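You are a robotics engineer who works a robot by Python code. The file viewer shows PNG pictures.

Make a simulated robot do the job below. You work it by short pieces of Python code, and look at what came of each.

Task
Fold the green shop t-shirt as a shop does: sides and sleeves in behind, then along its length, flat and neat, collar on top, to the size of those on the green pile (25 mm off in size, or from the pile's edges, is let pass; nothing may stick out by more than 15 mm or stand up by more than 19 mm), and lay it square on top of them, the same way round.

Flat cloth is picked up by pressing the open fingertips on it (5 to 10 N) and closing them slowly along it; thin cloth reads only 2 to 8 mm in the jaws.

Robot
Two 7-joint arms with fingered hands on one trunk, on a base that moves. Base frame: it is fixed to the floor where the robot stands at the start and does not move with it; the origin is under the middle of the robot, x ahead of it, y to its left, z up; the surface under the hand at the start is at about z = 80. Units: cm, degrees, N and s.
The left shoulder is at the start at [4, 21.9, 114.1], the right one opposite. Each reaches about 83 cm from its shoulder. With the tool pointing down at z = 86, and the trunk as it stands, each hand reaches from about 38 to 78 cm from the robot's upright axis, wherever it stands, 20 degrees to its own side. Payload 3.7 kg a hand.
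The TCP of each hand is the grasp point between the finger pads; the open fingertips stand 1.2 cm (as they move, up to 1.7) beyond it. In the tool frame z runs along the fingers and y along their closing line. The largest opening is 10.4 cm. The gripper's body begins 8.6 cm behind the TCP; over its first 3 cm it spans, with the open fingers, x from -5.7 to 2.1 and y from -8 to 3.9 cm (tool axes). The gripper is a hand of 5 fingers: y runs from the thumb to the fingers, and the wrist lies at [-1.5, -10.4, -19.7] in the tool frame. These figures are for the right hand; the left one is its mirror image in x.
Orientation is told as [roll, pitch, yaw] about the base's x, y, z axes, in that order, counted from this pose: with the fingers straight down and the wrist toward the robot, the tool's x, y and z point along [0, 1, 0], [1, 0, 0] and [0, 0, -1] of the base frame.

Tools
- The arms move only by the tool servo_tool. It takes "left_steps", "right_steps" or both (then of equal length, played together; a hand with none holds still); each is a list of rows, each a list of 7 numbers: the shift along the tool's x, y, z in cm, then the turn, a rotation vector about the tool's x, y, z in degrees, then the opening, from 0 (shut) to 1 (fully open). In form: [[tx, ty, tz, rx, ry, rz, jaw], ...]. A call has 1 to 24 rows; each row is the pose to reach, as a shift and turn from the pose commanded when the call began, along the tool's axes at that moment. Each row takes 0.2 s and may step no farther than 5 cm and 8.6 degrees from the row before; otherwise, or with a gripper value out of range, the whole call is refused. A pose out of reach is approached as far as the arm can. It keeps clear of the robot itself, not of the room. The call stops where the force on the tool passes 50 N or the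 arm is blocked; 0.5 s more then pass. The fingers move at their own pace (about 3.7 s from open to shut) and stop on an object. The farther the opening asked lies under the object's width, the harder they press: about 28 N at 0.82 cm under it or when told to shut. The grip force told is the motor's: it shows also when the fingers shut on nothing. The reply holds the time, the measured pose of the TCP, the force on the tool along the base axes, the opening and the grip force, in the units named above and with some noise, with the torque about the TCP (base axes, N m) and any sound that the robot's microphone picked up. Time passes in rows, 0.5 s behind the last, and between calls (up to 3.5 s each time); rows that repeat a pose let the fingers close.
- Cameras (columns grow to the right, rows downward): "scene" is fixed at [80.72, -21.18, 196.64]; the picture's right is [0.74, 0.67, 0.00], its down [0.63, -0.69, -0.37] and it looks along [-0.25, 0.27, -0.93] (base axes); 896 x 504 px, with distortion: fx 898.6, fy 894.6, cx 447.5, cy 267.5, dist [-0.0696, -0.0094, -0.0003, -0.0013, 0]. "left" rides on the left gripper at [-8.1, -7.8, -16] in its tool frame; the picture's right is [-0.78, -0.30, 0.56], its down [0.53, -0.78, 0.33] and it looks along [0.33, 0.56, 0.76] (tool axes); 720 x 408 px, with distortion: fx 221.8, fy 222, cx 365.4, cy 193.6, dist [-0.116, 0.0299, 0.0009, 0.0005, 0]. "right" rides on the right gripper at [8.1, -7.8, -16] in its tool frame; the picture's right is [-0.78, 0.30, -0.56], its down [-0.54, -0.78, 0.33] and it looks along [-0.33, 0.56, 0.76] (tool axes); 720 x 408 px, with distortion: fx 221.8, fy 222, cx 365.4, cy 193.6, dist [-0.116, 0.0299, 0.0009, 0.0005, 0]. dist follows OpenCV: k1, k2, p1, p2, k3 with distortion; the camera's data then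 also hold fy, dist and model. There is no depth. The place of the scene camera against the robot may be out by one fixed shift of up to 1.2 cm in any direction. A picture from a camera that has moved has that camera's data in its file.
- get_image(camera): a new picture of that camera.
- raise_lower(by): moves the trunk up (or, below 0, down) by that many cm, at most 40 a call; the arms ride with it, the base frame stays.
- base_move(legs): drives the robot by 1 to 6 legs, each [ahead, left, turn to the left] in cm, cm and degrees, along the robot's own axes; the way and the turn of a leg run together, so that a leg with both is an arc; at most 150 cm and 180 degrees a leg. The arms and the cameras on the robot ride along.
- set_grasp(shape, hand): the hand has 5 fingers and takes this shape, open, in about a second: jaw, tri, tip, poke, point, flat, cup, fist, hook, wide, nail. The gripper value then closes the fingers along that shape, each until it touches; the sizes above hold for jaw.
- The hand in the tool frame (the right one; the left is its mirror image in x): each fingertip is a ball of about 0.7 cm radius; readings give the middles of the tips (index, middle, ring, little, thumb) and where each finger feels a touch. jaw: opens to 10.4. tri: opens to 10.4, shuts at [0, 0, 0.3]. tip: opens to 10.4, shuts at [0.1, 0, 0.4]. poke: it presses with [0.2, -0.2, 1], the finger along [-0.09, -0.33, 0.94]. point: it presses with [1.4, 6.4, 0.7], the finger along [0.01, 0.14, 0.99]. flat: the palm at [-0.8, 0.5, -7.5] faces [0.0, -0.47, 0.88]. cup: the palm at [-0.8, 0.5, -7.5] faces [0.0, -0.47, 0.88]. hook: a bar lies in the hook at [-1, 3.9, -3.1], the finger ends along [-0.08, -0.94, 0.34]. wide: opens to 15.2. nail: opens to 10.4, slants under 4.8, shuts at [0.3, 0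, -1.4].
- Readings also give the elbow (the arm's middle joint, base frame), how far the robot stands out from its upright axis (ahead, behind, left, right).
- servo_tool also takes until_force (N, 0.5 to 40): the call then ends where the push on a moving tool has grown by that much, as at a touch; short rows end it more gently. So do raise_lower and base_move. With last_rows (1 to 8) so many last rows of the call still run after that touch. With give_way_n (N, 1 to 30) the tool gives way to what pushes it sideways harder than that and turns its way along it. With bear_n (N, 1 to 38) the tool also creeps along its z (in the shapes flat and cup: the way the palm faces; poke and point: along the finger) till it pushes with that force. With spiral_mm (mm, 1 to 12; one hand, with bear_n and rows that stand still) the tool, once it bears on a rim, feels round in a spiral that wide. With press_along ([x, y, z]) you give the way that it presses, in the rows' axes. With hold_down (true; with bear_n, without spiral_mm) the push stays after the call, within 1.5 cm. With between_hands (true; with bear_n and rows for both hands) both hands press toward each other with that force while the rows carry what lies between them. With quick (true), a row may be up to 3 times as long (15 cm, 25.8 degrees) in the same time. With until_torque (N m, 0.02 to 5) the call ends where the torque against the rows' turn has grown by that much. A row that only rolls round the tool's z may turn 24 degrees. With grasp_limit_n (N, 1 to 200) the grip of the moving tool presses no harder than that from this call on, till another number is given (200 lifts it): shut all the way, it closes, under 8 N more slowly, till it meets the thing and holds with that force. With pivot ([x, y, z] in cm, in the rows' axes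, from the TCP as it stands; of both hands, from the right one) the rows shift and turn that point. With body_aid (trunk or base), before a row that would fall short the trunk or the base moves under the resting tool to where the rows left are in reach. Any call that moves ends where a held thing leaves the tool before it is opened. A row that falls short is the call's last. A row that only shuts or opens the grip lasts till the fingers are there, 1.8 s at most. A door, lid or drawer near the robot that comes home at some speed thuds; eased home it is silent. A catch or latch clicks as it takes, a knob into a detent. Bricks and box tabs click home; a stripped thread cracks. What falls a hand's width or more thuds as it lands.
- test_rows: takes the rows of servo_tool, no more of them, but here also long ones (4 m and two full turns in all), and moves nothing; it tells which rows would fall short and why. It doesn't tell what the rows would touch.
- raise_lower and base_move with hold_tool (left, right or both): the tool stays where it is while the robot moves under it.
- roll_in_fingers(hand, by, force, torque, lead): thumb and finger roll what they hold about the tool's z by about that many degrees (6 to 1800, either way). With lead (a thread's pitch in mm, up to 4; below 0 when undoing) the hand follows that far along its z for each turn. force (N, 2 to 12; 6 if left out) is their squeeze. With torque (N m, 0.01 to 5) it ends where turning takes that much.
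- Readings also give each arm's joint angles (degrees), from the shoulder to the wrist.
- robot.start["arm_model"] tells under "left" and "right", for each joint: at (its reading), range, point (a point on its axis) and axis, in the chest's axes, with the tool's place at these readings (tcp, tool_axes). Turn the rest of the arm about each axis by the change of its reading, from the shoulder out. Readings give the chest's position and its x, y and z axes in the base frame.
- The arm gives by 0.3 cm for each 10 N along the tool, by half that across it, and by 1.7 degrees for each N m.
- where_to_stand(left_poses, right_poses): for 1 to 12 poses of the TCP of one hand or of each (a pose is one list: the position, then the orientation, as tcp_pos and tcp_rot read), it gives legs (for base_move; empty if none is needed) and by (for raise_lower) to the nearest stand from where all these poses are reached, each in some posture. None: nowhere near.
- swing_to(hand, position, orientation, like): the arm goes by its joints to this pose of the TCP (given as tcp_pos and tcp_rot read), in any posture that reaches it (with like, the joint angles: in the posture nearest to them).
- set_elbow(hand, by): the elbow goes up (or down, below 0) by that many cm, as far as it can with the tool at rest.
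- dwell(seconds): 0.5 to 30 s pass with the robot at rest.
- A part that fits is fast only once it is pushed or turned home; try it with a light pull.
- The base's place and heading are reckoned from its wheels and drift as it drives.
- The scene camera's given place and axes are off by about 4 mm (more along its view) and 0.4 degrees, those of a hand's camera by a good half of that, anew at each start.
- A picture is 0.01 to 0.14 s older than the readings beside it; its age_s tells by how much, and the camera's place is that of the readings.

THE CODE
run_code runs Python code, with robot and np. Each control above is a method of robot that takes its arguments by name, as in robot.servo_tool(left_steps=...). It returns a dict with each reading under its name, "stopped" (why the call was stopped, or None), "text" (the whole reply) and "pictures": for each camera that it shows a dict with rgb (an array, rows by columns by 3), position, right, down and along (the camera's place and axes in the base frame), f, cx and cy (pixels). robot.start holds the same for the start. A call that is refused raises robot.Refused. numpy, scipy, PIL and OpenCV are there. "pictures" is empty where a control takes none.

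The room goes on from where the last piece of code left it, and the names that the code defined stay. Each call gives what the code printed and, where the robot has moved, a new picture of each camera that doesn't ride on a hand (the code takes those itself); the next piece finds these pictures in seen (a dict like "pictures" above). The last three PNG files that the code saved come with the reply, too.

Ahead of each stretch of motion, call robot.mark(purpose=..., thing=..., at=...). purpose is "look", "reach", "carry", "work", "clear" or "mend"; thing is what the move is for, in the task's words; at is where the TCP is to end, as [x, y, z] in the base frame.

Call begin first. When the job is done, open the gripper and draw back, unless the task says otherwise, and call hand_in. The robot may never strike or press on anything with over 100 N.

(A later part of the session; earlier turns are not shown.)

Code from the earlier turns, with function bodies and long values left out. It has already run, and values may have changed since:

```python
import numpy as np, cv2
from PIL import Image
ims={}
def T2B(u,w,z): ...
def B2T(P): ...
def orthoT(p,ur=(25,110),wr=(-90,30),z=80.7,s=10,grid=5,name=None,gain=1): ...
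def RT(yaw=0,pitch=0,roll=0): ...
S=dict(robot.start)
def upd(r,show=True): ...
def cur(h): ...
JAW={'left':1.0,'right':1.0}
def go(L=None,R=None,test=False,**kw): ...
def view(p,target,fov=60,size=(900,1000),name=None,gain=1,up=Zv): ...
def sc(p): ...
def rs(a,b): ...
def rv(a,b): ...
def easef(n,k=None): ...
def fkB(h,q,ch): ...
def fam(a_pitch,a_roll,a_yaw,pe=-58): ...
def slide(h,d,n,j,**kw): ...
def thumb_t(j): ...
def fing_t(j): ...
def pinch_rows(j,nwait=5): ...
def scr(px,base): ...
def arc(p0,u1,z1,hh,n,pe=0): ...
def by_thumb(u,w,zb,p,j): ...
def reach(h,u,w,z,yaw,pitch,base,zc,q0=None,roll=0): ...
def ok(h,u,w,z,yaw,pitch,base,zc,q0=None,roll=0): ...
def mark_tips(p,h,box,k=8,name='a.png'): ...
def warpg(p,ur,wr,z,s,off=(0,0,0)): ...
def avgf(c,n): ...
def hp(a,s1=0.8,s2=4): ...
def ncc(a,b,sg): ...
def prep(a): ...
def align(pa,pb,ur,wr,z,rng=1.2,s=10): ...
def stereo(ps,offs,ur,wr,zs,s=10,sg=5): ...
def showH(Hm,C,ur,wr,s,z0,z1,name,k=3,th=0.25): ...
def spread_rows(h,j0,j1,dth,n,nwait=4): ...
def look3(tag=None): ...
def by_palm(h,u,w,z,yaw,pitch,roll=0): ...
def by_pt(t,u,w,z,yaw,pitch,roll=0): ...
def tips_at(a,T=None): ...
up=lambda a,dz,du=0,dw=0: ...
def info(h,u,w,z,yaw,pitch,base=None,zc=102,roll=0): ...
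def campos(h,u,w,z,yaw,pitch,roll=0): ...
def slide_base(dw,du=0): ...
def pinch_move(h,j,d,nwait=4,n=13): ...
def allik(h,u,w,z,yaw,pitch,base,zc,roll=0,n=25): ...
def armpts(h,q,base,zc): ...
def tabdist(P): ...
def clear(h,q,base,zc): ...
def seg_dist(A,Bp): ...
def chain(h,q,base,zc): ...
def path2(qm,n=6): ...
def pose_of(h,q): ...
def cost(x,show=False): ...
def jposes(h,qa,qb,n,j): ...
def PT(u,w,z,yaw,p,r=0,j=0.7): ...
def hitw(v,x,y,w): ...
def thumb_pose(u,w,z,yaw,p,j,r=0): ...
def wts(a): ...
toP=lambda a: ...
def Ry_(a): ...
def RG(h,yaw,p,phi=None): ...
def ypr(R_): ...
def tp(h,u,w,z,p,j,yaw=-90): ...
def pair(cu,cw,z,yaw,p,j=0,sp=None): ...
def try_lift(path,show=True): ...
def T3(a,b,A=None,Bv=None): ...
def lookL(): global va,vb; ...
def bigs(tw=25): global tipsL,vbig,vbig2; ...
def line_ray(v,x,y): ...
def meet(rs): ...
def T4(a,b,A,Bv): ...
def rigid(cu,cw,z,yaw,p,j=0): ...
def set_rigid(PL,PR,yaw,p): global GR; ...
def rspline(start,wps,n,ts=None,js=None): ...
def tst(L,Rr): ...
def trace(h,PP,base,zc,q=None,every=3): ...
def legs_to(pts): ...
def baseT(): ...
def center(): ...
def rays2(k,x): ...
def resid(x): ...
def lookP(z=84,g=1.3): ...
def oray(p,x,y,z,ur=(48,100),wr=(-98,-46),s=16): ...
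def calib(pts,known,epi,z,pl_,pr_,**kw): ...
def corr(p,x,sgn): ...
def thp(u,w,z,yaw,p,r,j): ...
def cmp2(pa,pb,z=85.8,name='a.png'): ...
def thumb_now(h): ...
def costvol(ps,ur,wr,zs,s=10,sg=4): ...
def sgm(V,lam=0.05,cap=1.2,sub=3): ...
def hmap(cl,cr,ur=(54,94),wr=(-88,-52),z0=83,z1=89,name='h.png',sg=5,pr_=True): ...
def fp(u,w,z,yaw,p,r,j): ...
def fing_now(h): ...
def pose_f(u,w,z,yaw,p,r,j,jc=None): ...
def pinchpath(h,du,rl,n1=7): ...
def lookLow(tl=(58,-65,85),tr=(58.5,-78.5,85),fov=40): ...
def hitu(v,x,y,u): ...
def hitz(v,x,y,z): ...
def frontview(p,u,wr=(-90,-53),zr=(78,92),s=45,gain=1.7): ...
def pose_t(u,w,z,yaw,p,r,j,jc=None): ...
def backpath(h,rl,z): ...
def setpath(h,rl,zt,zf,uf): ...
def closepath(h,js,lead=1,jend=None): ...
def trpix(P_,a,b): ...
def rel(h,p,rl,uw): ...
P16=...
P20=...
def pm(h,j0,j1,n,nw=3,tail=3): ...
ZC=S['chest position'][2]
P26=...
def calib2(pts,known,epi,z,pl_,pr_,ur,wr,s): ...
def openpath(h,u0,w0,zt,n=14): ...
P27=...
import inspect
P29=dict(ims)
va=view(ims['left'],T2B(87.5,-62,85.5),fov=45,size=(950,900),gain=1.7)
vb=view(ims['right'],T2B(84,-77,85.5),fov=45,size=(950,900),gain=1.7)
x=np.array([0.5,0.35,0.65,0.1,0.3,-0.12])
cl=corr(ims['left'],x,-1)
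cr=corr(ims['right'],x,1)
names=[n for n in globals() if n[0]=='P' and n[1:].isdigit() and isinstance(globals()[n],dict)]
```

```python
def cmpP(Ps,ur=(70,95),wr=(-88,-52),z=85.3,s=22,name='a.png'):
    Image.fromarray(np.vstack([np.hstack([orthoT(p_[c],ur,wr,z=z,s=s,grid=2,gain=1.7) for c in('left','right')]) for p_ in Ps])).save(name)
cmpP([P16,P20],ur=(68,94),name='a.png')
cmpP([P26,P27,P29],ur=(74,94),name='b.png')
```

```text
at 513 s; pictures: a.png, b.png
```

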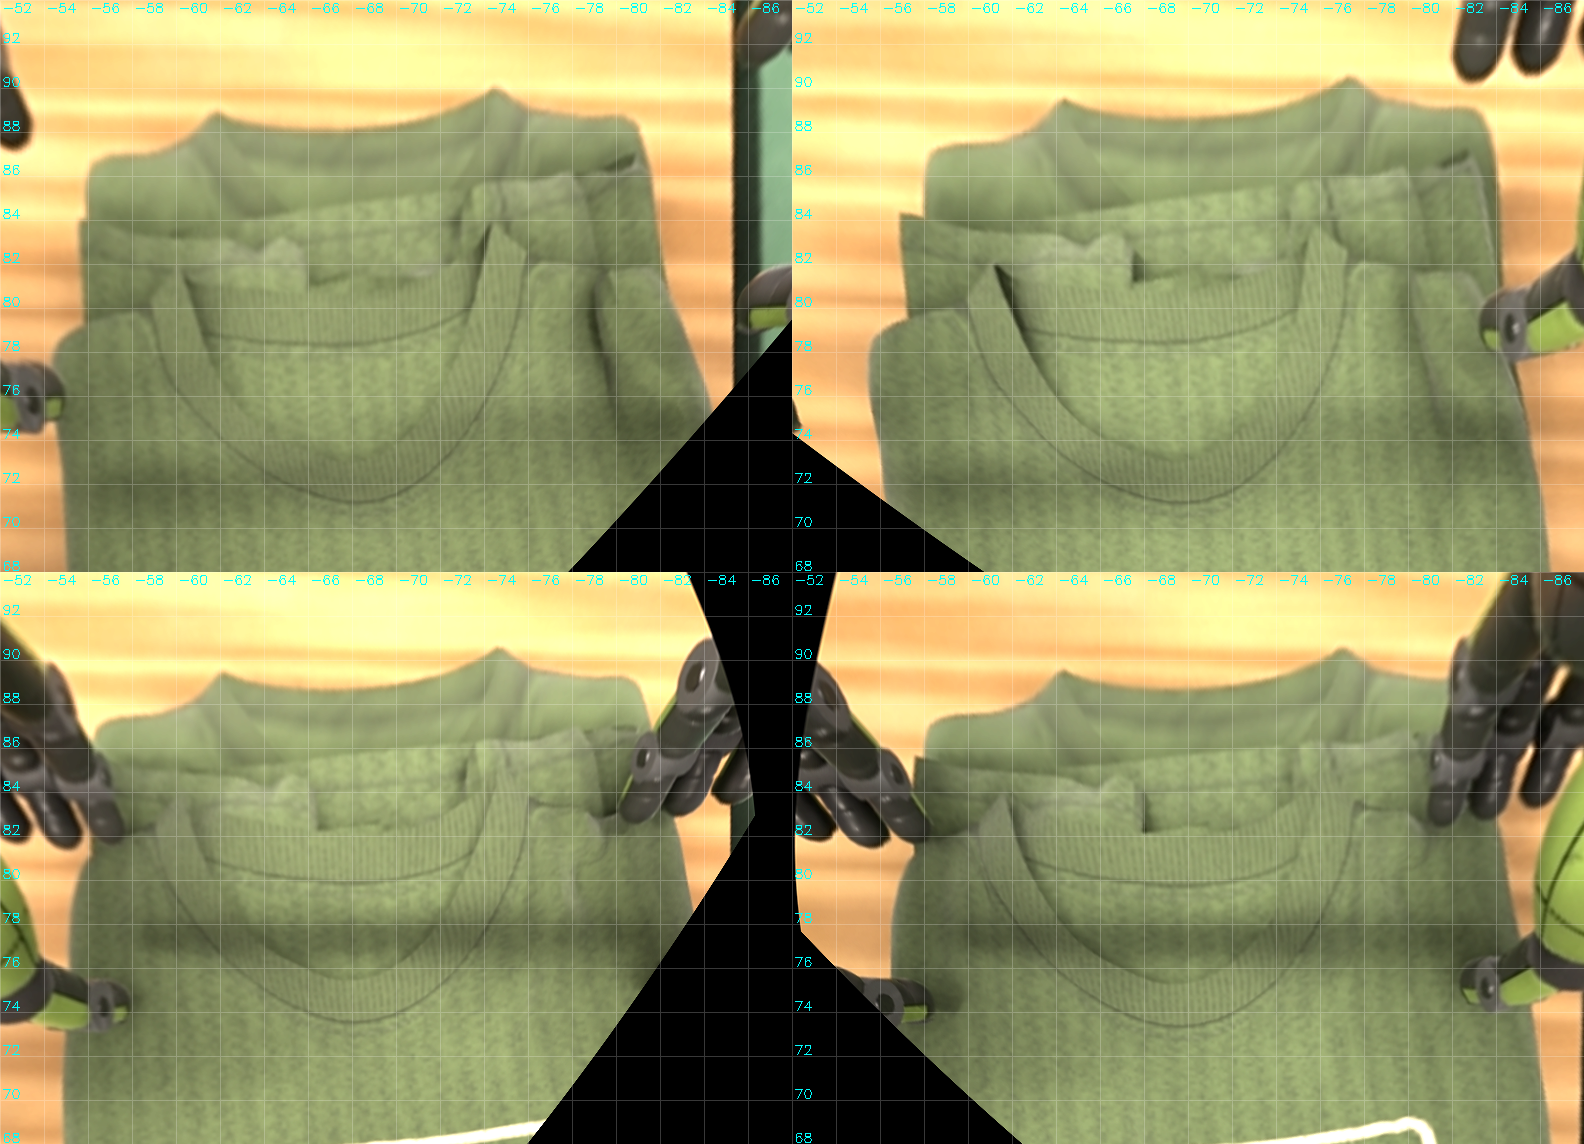

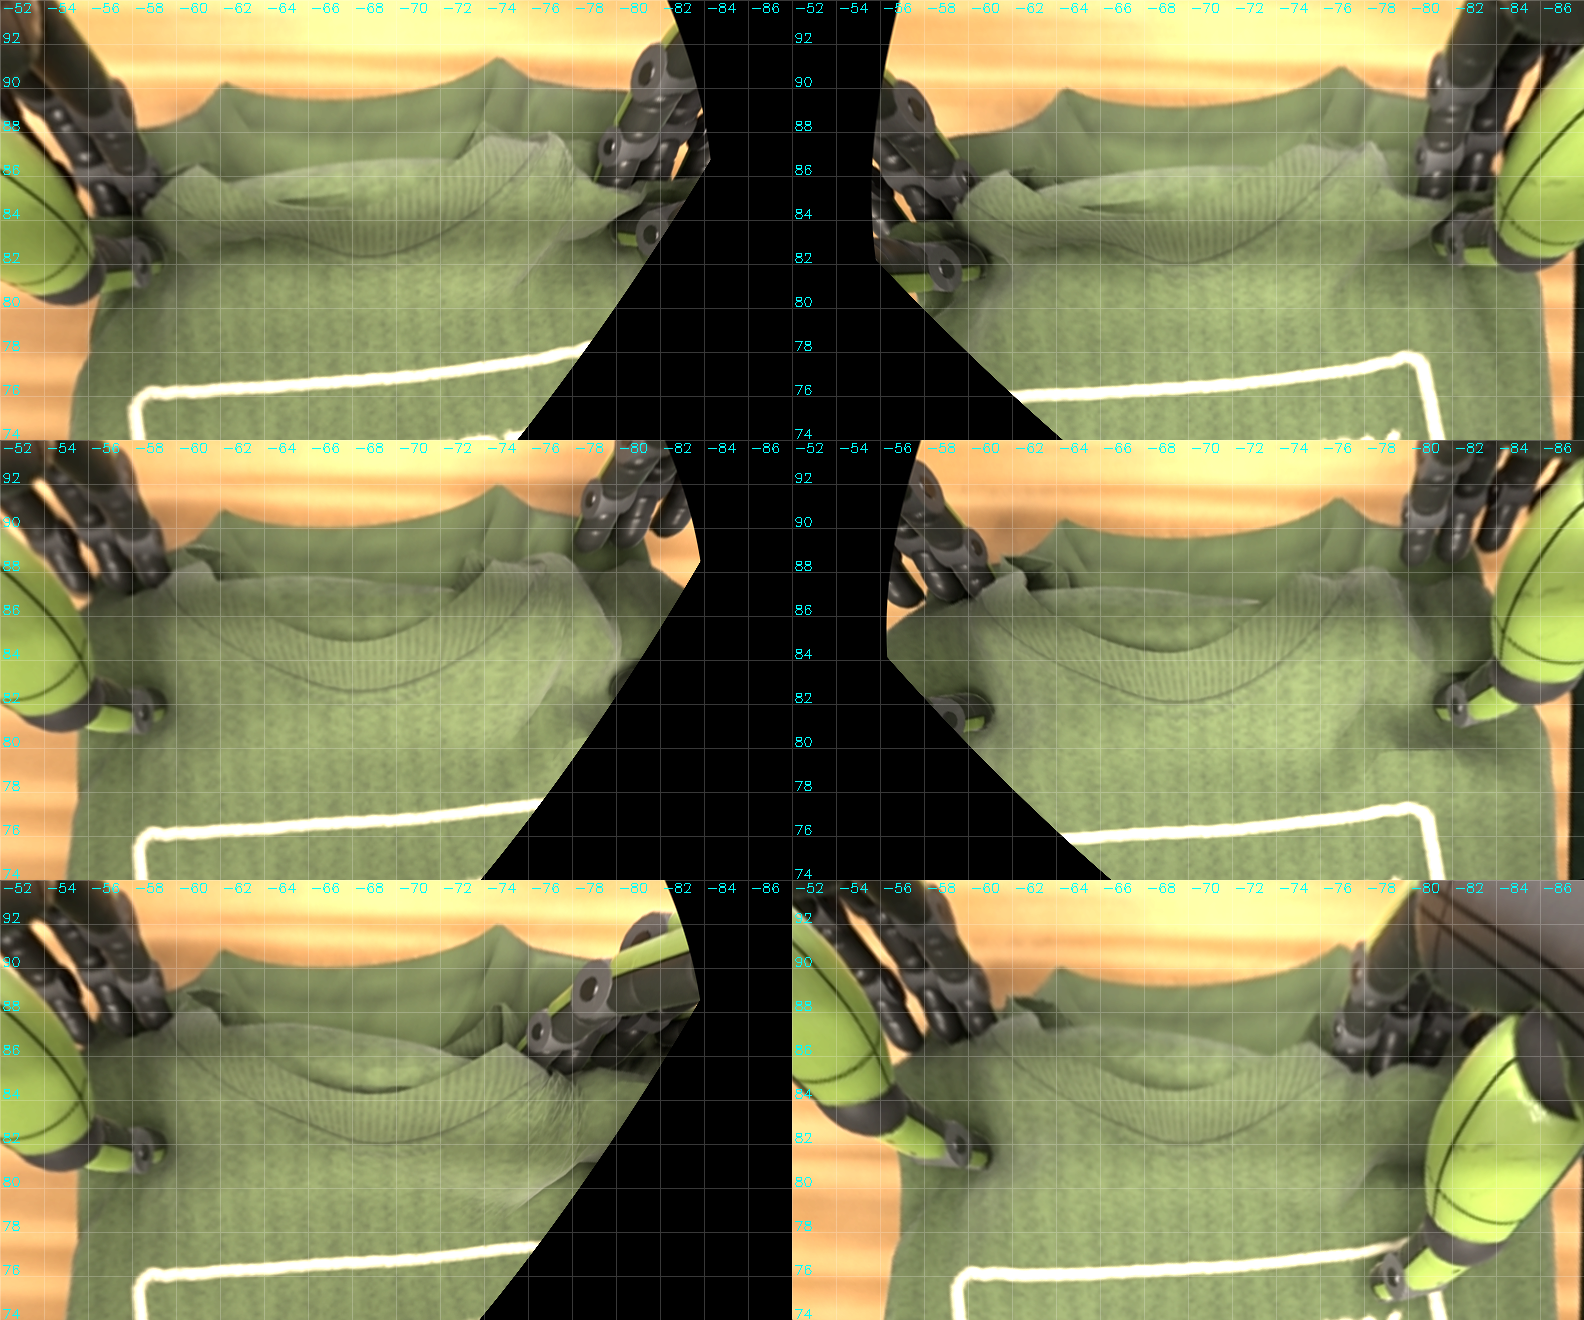

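```python
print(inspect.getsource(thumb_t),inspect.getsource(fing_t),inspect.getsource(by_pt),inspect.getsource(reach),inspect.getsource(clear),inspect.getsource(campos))
for (u,p,j) in [(85.4,6,0.75),(88,6,0.9),(90,6,1.0),(91,4,1.0),(91.5,3,1.0)]:
    a=fp(u,-77.2,85.5,6,p,8,j);print(np.round(a,1),info('right',*a[:5],zc=ZC,roll=8), np.round(B2T(T2B(*a[:3])+RT(*a[3:6])@thumb_t(j)),1))
```

```text
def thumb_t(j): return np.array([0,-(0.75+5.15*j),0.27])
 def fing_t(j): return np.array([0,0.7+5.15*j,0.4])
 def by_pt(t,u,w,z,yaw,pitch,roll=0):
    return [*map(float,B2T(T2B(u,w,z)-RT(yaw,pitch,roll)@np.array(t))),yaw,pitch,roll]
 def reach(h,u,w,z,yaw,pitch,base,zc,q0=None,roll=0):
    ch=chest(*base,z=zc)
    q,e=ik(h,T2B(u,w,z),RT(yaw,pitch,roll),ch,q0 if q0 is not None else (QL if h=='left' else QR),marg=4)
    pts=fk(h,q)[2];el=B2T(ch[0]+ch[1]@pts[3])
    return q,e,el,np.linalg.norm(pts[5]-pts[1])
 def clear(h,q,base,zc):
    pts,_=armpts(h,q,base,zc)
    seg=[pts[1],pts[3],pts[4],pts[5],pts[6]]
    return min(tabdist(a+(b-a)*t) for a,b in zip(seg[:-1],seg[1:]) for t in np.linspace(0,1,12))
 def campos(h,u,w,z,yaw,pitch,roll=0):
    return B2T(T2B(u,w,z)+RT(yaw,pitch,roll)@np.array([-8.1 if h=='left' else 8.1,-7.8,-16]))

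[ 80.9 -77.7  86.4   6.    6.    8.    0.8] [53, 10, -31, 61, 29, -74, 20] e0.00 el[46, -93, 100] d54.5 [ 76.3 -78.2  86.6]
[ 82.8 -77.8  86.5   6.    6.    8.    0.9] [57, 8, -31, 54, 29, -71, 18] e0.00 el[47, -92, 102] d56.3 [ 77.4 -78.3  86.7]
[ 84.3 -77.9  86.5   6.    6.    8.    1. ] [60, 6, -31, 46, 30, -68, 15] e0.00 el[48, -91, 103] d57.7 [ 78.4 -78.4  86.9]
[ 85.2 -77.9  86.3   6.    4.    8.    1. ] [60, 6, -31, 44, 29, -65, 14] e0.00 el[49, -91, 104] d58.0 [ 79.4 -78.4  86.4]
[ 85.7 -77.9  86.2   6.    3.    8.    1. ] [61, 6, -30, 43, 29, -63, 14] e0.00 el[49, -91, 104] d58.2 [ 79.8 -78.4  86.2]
at 513 s; pictures: none, as the robot has not moved
```

```python
robot.mark(purpose='mend',thing='rolled-under right shoulder of the green t-shirt',at=[*map(float,T2B(83,-77.8,86))])
R_=[pose_f(85.1,-77.35,86.4,6,6,9,0.75),pose_f(85.35,-77.3,86.0,6,6.3,8,0.75),pose_f(85.45,-77.3,85.6,6,6.6,8,0.75),pose_f(85.45,-77.3,85.25,6,7,8,0.75),pose_f(85.45,-77.3,84.9,6,7,8,0.75)]
r=go(R=R_,until_force=2.5)
print(r['stopped'],r['right_force'],r['left_force'],fing_now('right').round(2),thumb_now('right').round(2))
print([l for l in r['text'].split('\n') if 'touch' in l])
def z2(tl=(86,-76,85.5),tr=(85,-77,85.5),fov=50,name='b.png'):
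    va=view(ims['left'],T2B(*tl),fov=fov,size=(950,850),gain=1.7)
    vb=view(ims['right'],T2B(*tr),fov=fov,size=(950,850),gain=1.7)
    Image.fromarray(np.hstack([va['rgb'],vb['rgb']])).save(name)
def snap():
    ims['left']=avgf('left',8);ims['right']=avgf('right',8);return dict(ims)
P30=snap();z2()
```

```text
steps [(np.float64(0.46), np.float64(1.36))]
t 514.4 stopped stopped in row 5 (right hand): the force on the tool changed by as much as was asked; the commanded pose now lies on the row's line, as far along as the tool got base [33.99, -60.14, 17.6] T [ 15.4 -67.3] chest z 117.57
  left T [ 84.66 -59.16  85.73] r/p/y [-0.2  5.2  5.8] F [0.3, -0.3, 2.5] w 4.42 gf 0.4 q [77, 5, -84, 38, 56, -59, 47]
  right T [ 81.1  -77.82  86.43] r/p/y [8.  6.8 5.7] F [0.1, -0.8, 2.2] w 7.85 gf 0.2 q [54, 9, -31, 60, 28, -75, 20]
stopped in row 5 (right hand): the force on the tool changed by as much as was asked; the commanded pose now lies on the row's line, as far along as the tool got [0.1, -0.8, 2.2] [0.3, -0.3, 2.5] [ 85.55 -77.32  85.5 ] [ 76.5  -78.24  86.71]
[]
at 514 s; pictures: scene, b.png
```

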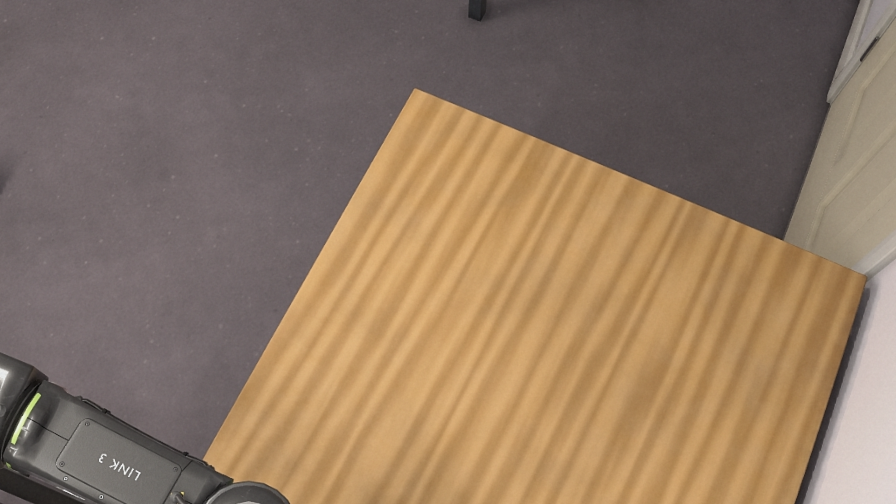

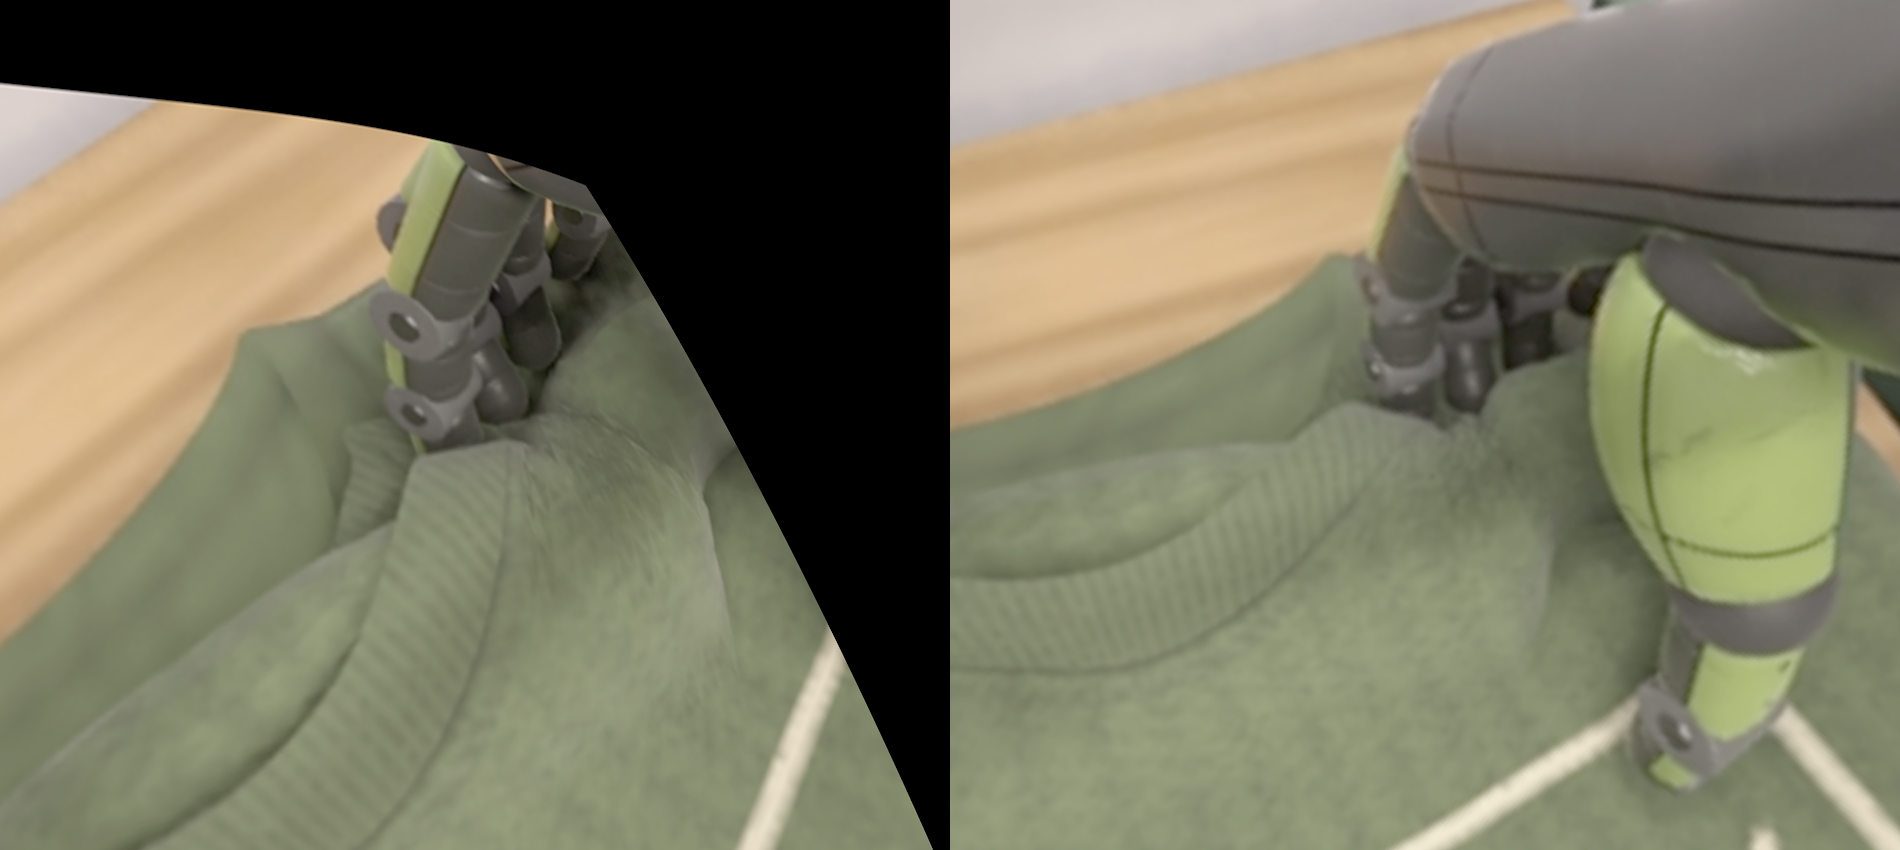

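```python
r=upd(robot.servo_tool(right_steps=slide('right',(2.6,0.25,0),8,0.75),bear_n=3))
print(r['right_force'],r['left_force'],fing_now('right').round(2),thumb_now('right').round(2))
P31=snap();z2(tl=(87.5,-76,85.5),tr=(86.5,-77,85.5));cmpP([P30,P31],ur=(74,95))
```

```text
t 516.5 stopped None base [33.99, -60.13, 17.6] T [ 15.4 -67.3] chest z 117.58
  left T [ 84.65 -59.15  85.74] r/p/y [-0.2  5.1  5.8] F [0.1, -0.7, 2.3] w 4.39 gf 0.0 q [77, 5, -84, 38, 56, -59, 47]
  right T [ 83.57 -77.56  86.25] r/p/y [8.  6.9 5.8] F [-1.3, -0.6, 2.9] w 7.88 gf 0.1 q [59, 6, -31, 48, 29, -70, 16]
[-1.3, -0.6, 2.9] [0.1, -0.7, 2.3] [ 88.02 -77.05  85.31] [ 78.97 -77.98  86.54]
at 516 s; pictures: scene, b.png, a.png
```

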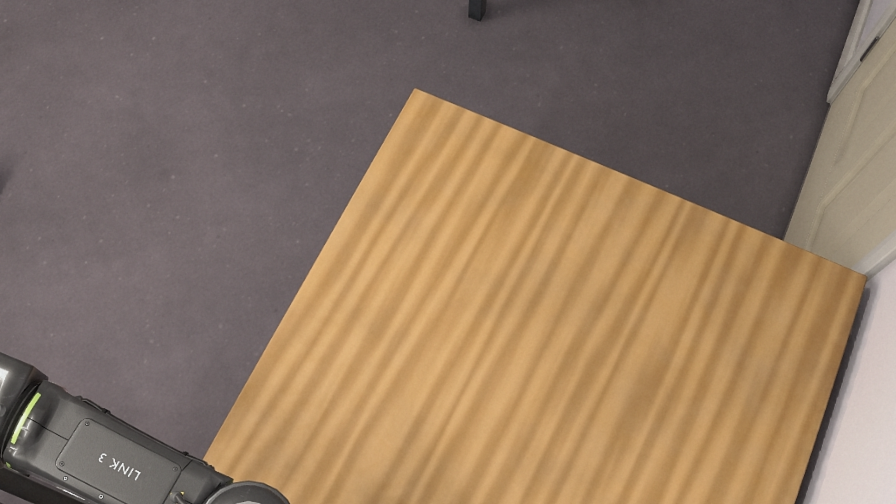

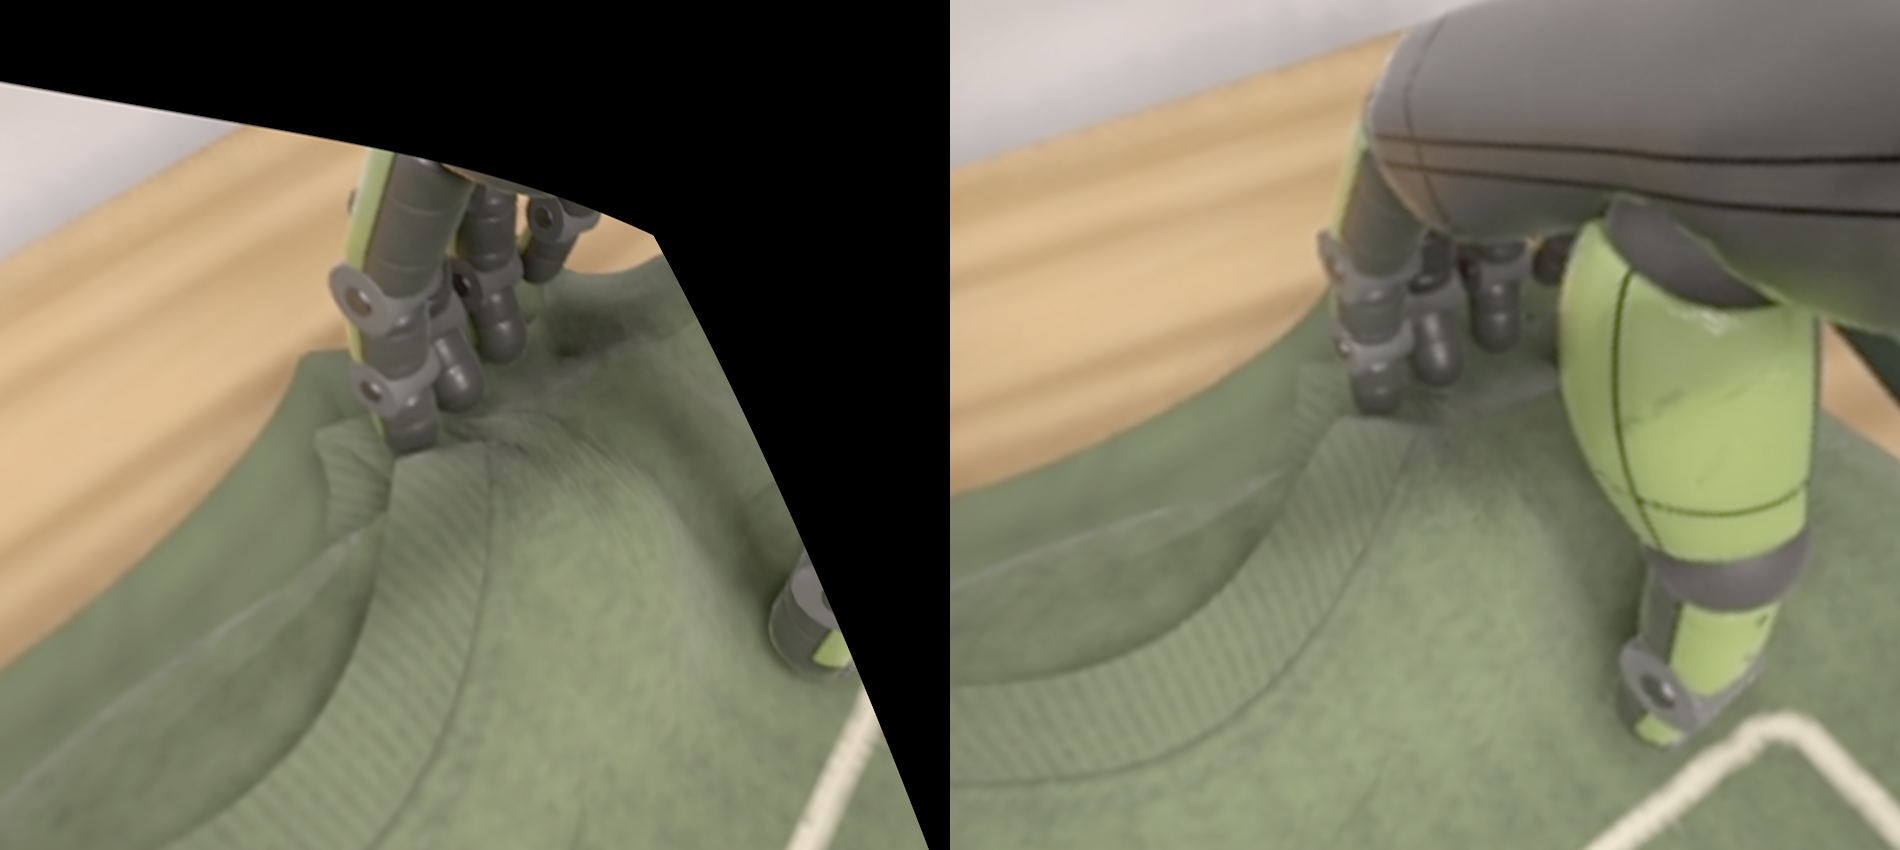

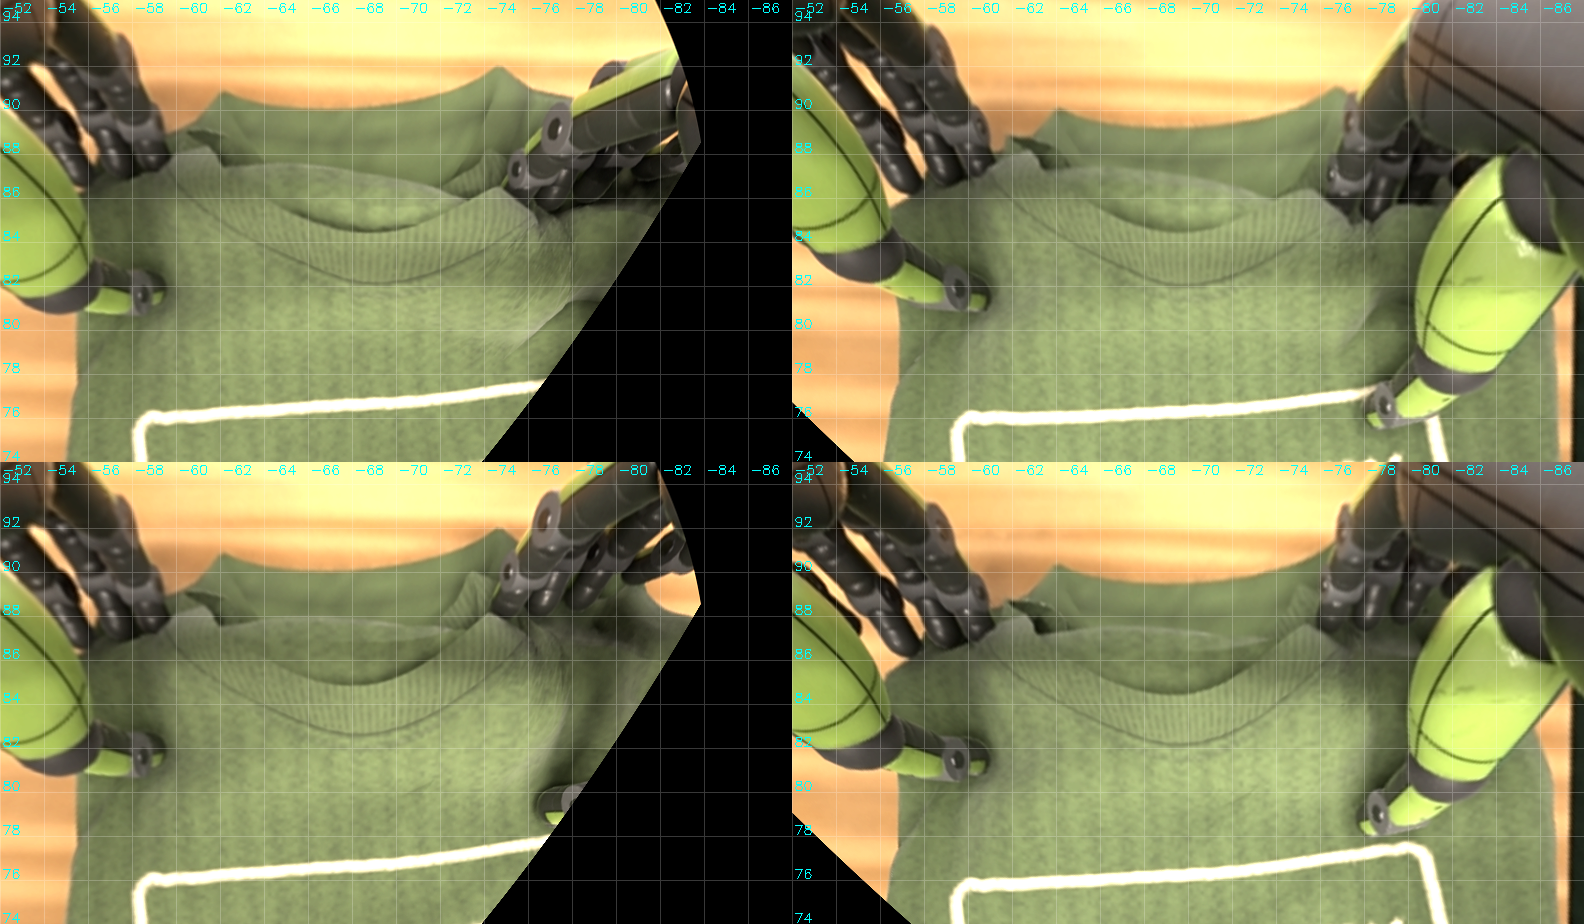

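```python
f0=fing_now('right');n=10
xs=easef(n);R_=[]
for i,x in enumerate(xs):
    j=0.75+0.25*x; jc=0.75+0.25*xs[min(i+1,n-1)]
    R_.append(pose_f(f0[0]+2.8*x,f0[1]-0.1*x,f0[2]-0.05,6,6.9-2.4*x,8,j,jc))
go(R=R_,test=True)
r=go(R=R_,bear_n=3)
print(r['right_fingertips'],fing_now('right').round(2),thumb_now('right').round(2))
P32=snap();z2(tl=(89,-76,85.5),tr=(88.5,-77,85.5));cmpP([P31,P32],ur=(74,95))
```

```text
steps [(np.float64(0.22), np.float64(0.34))]
every row is in reach
right fingertips at the last pose, as now bent (base frame): [[107.7, -47.9, 85.3], [108.4, -49.4, 85.1], [109.0, -51.1, 85.3], [109.8, -52.6, 86.4], [99.4, -52.1, 86.1]]
steps [(np.float64(0.22), np.float64(0.34))]
t 518.7 stopped None base [33.99, -60.13, 17.6] T [ 15.4 -67.3] chest z 117.58
  left T [ 84.66 -59.14  85.73] r/p/y [-0.2  5.1  5.8] F [0.0, -1.1, 2.4] w 4.39 gf 0.5 q [77, 5, -84, 38, 56, -59, 47]
  right T [ 85.08 -77.75  86.13] r/p/y [8.1 4.7 6.2] F [-0.6, -0.3, 3.3] w 10.37 gf 0.0 q [61, 5, -30, 43, 29, -66, 14]
[[0.67, 5.82, 0.35], [-1.11, 6.12, 0.4], [-2.78, 5.92, 0.01], [-4.29, 5.7, -1.94], [-0.07, -5.93, 0.08]] [ 90.84 -77.07  85.26] [ 79.21 -78.35  86.35]
at 519 s; pictures: scene, b.png, a.png
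```

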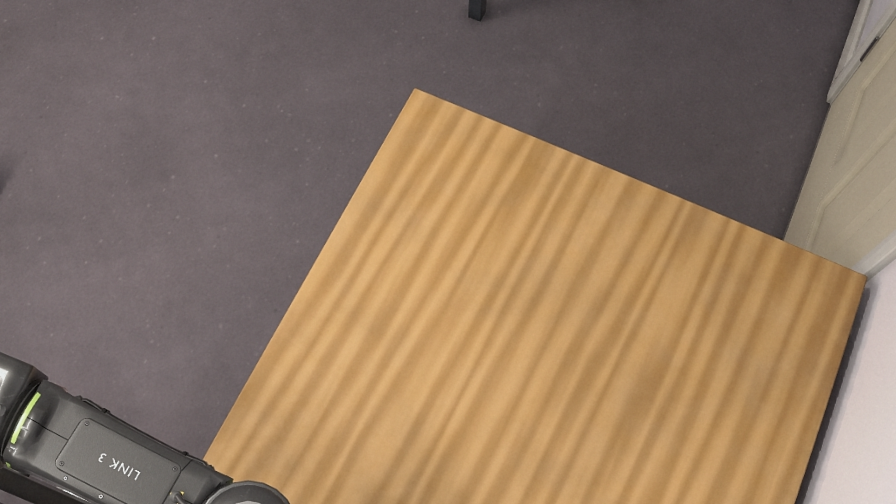

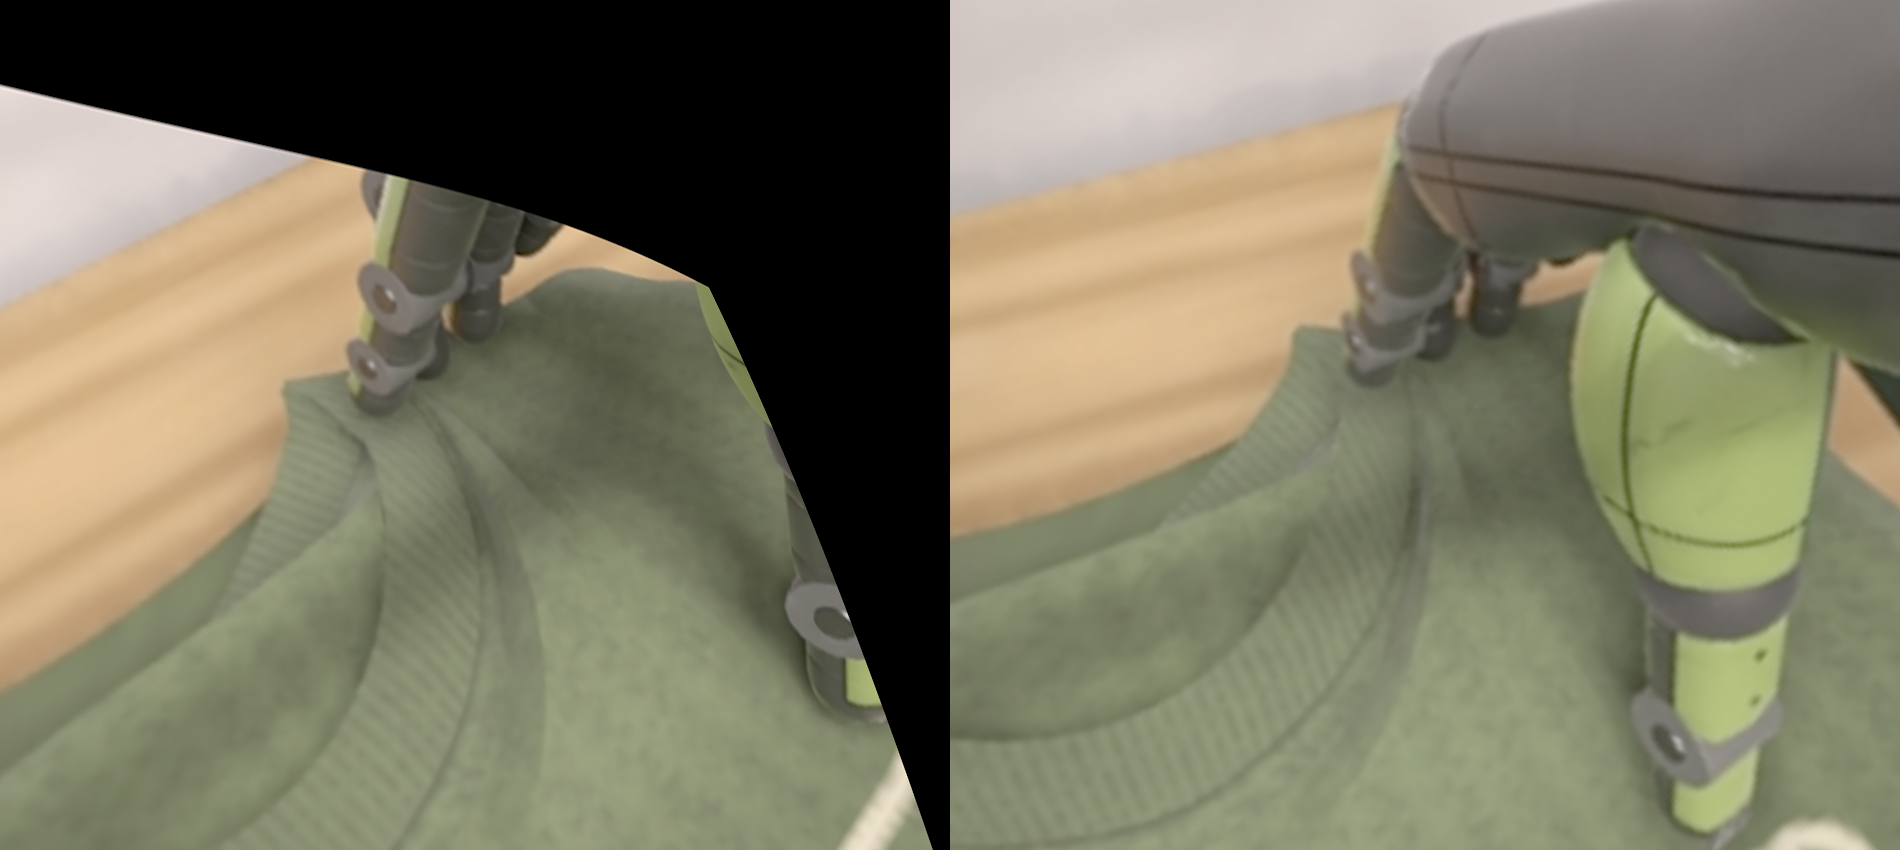

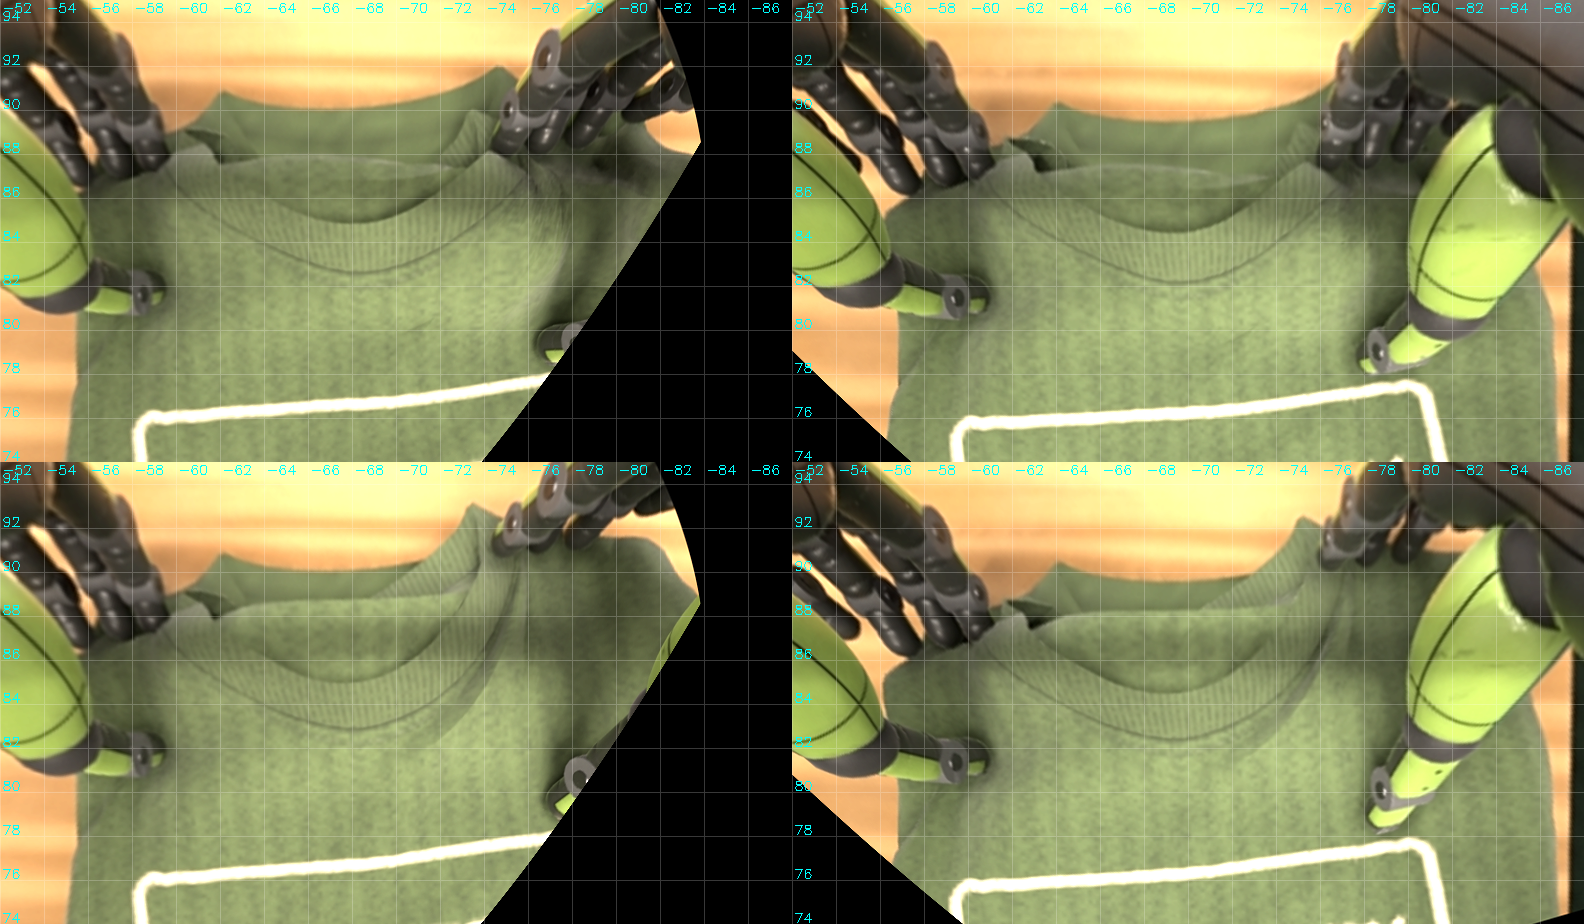

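```python
robot.mark(purpose='mend',thing='rolled-under left shoulder of the green t-shirt',at=[*map(float,T2B(84.7,-59.1,85.8))])
print(S['left_fingertips'])
JAW['left']=0.43
f0=fing_now('left');print(f0,thumb_now('left'));n=9
xs=easef(n);L_=[pose_f(f0[0],f0[1],f0[2],5.8,5.6,0,0.43,0.54)]*2
for i,x in enumerate(xs):
    j=0.43+0.39*x; jc=max(0.54,0.43+0.39*xs[min(i+1,n-1)])
    L_.append(pose_f(f0[0]+1.9*x,f0[1]+0.2*x,f0[2],5.8,5.6-0.4*x,0,j,jc))
go(L=L_,test=True)
```

```text
[[-0.59, 2.64, 0.43], [1.11, 2.93, 0.32], [2.74, 2.39, 0.01], [4.22, 2.51, -1.24], [-0.05, -3.11, 0.3]]
[ 87.51521312 -58.85355096  85.07250357] [ 81.70091604 -59.44368961  85.72459769]
steps [(np.float64(0.03), np.float64(0.54))]
every row is in reach
left fingertips at the last pose, as now bent (base frame): [[100.6, -32.0, 85.2], [100.2, -30.4, 85.3], [99.1, -29.1, 85.6], [98.7, -27.6, 86.8], [95.1, -33.7, 85.8]]
at 519 s; pictures: scene
```

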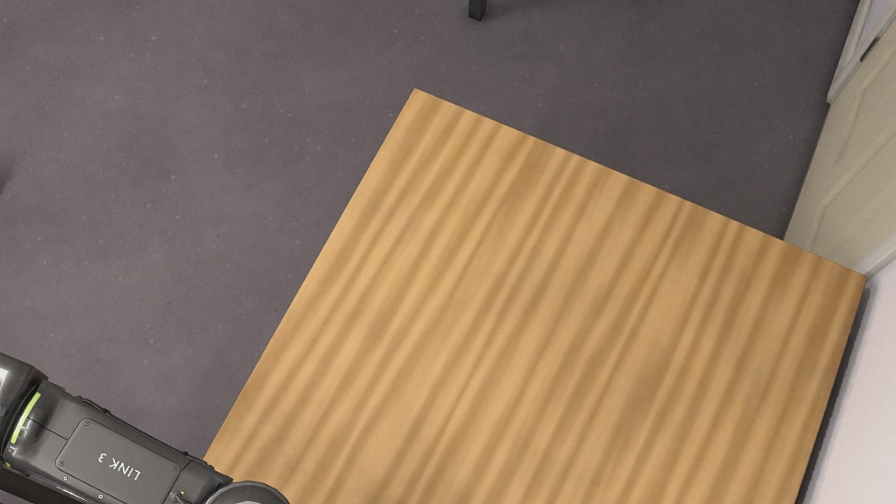

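```python
def mkL(p1,back,fw,n=9,j1=0.85,p2=6.3):
    xs=easef(n)
    L_=[pose_f(f0[0]-back*t,f0[1],f0[2],5.8,5.1+(p1-5.1)*t,0,0.43,0.54) for t in (0.4,0.8,1,1,1)]
    for i,x in enumerate(xs):
        j=0.43+(j1-0.43)*x; jc=max(0.54,0.43+(j1-0.43)*xs[min(i+1,n-1)])
        L_.append(pose_f(f0[0]-back+fw*x,f0[1]+0.2*x,f0[2],5.8,p1+(p2-p1)*x,0,j,jc))
    return L_
for p1,b in[(7.5,0.4),(8.5,0.5),(9.5,0.5)]:
    L_=mkL(p1,b,2.2);go(L=L_,test=True)
```

```text
steps [(np.float64(0.16), np.float64(0.98))]
every row is in reach
left fingertips at the last pose, as now bent (base frame): [[100.4, -32.1, 85.3], [99.9, -30.5, 85.3], [98.9, -29.2, 85.7], [98.5, -27.7, 86.9], [94.8, -33.8, 86.0]]
steps [(np.float64(0.2), np.float64(1.37))]
every row is in reach
left fingertips at the last pose, as now bent (base frame): [[100.3, -32.1, 85.3], [99.8, -30.5, 85.3], [98.8, -29.2, 85.7], [98.4, -27.7, 86.9], [94.7, -33.8, 86.0]]
steps [(np.float64(0.2), np.float64(1.77))]
every row is in reach
left fingertips at the last pose, as now bent (base frame): [[100.3, -32.1, 85.3], [99.8, -30.5, 85.3], [98.8, -29.2, 85.7], [98.4, -27.7, 86.9], [94.7, -33.8, 86.0]]
at 519 s; pictures: scene
```

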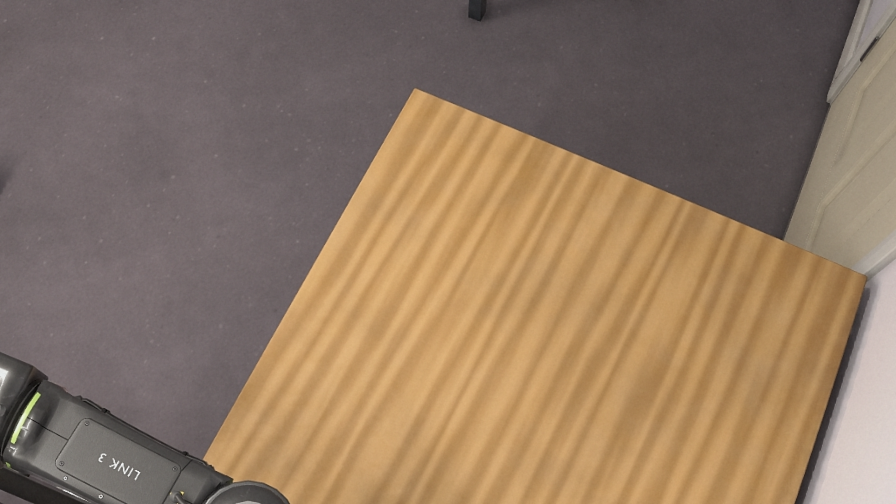

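```python
L_=mkL(8.5,0.4,2.3)
n=9;xs=easef(n)
L_=[(P,R,0.42) for P,R,j in L_[:5]]+[(P,R,0.43+0.42*xs[min(i+1,n-1)]) for i,(P,R,j) in enumerate(L_[5:])]
r=go(L=L_,bear_n=3)
print(r['left_fingertips'],fing_now('left').round(2),thumb_now('left').round(2))
P33=snap();z2(tl=(88.5,-61,85.5),tr=(88,-61,85.5),fov=42);cmpP([P32,P33],ur=(74,95))
```

```text
steps [(np.float64(0.16), np.float64(1.37))]
t 522.0 stopped None base [34.0, -60.13, 17.6] T [ 15.4 -67.3] chest z 117.58
  left T [ 84.46 -59.15  85.92] r/p/y [-0.2  6.2  5.6] F [0.4, -0.3, 1.4] w 8.24 gf 3.5 q [77, 5, -84, 38, 56, -60, 45]
  right T [ 85.12 -77.82  86.13] r/p/y [8.  4.4 6.2] F [0.5, -0.4, 3.2] w 10.37 gf 0.1 q [61, 5, -30, 44, 29, -66, 14]
[[-0.64, 4.68, 0.49], [1.11, 5.62, 0.44], [2.78, 5.07, 0.01], [4.28, 5.03, -1.47], [0.02, -3.89, 0.36]] [ 89.44 -58.66  84.97] [ 79.36 -59.65  86.21]
at 522 s; pictures: scene, b.png, a.png
```

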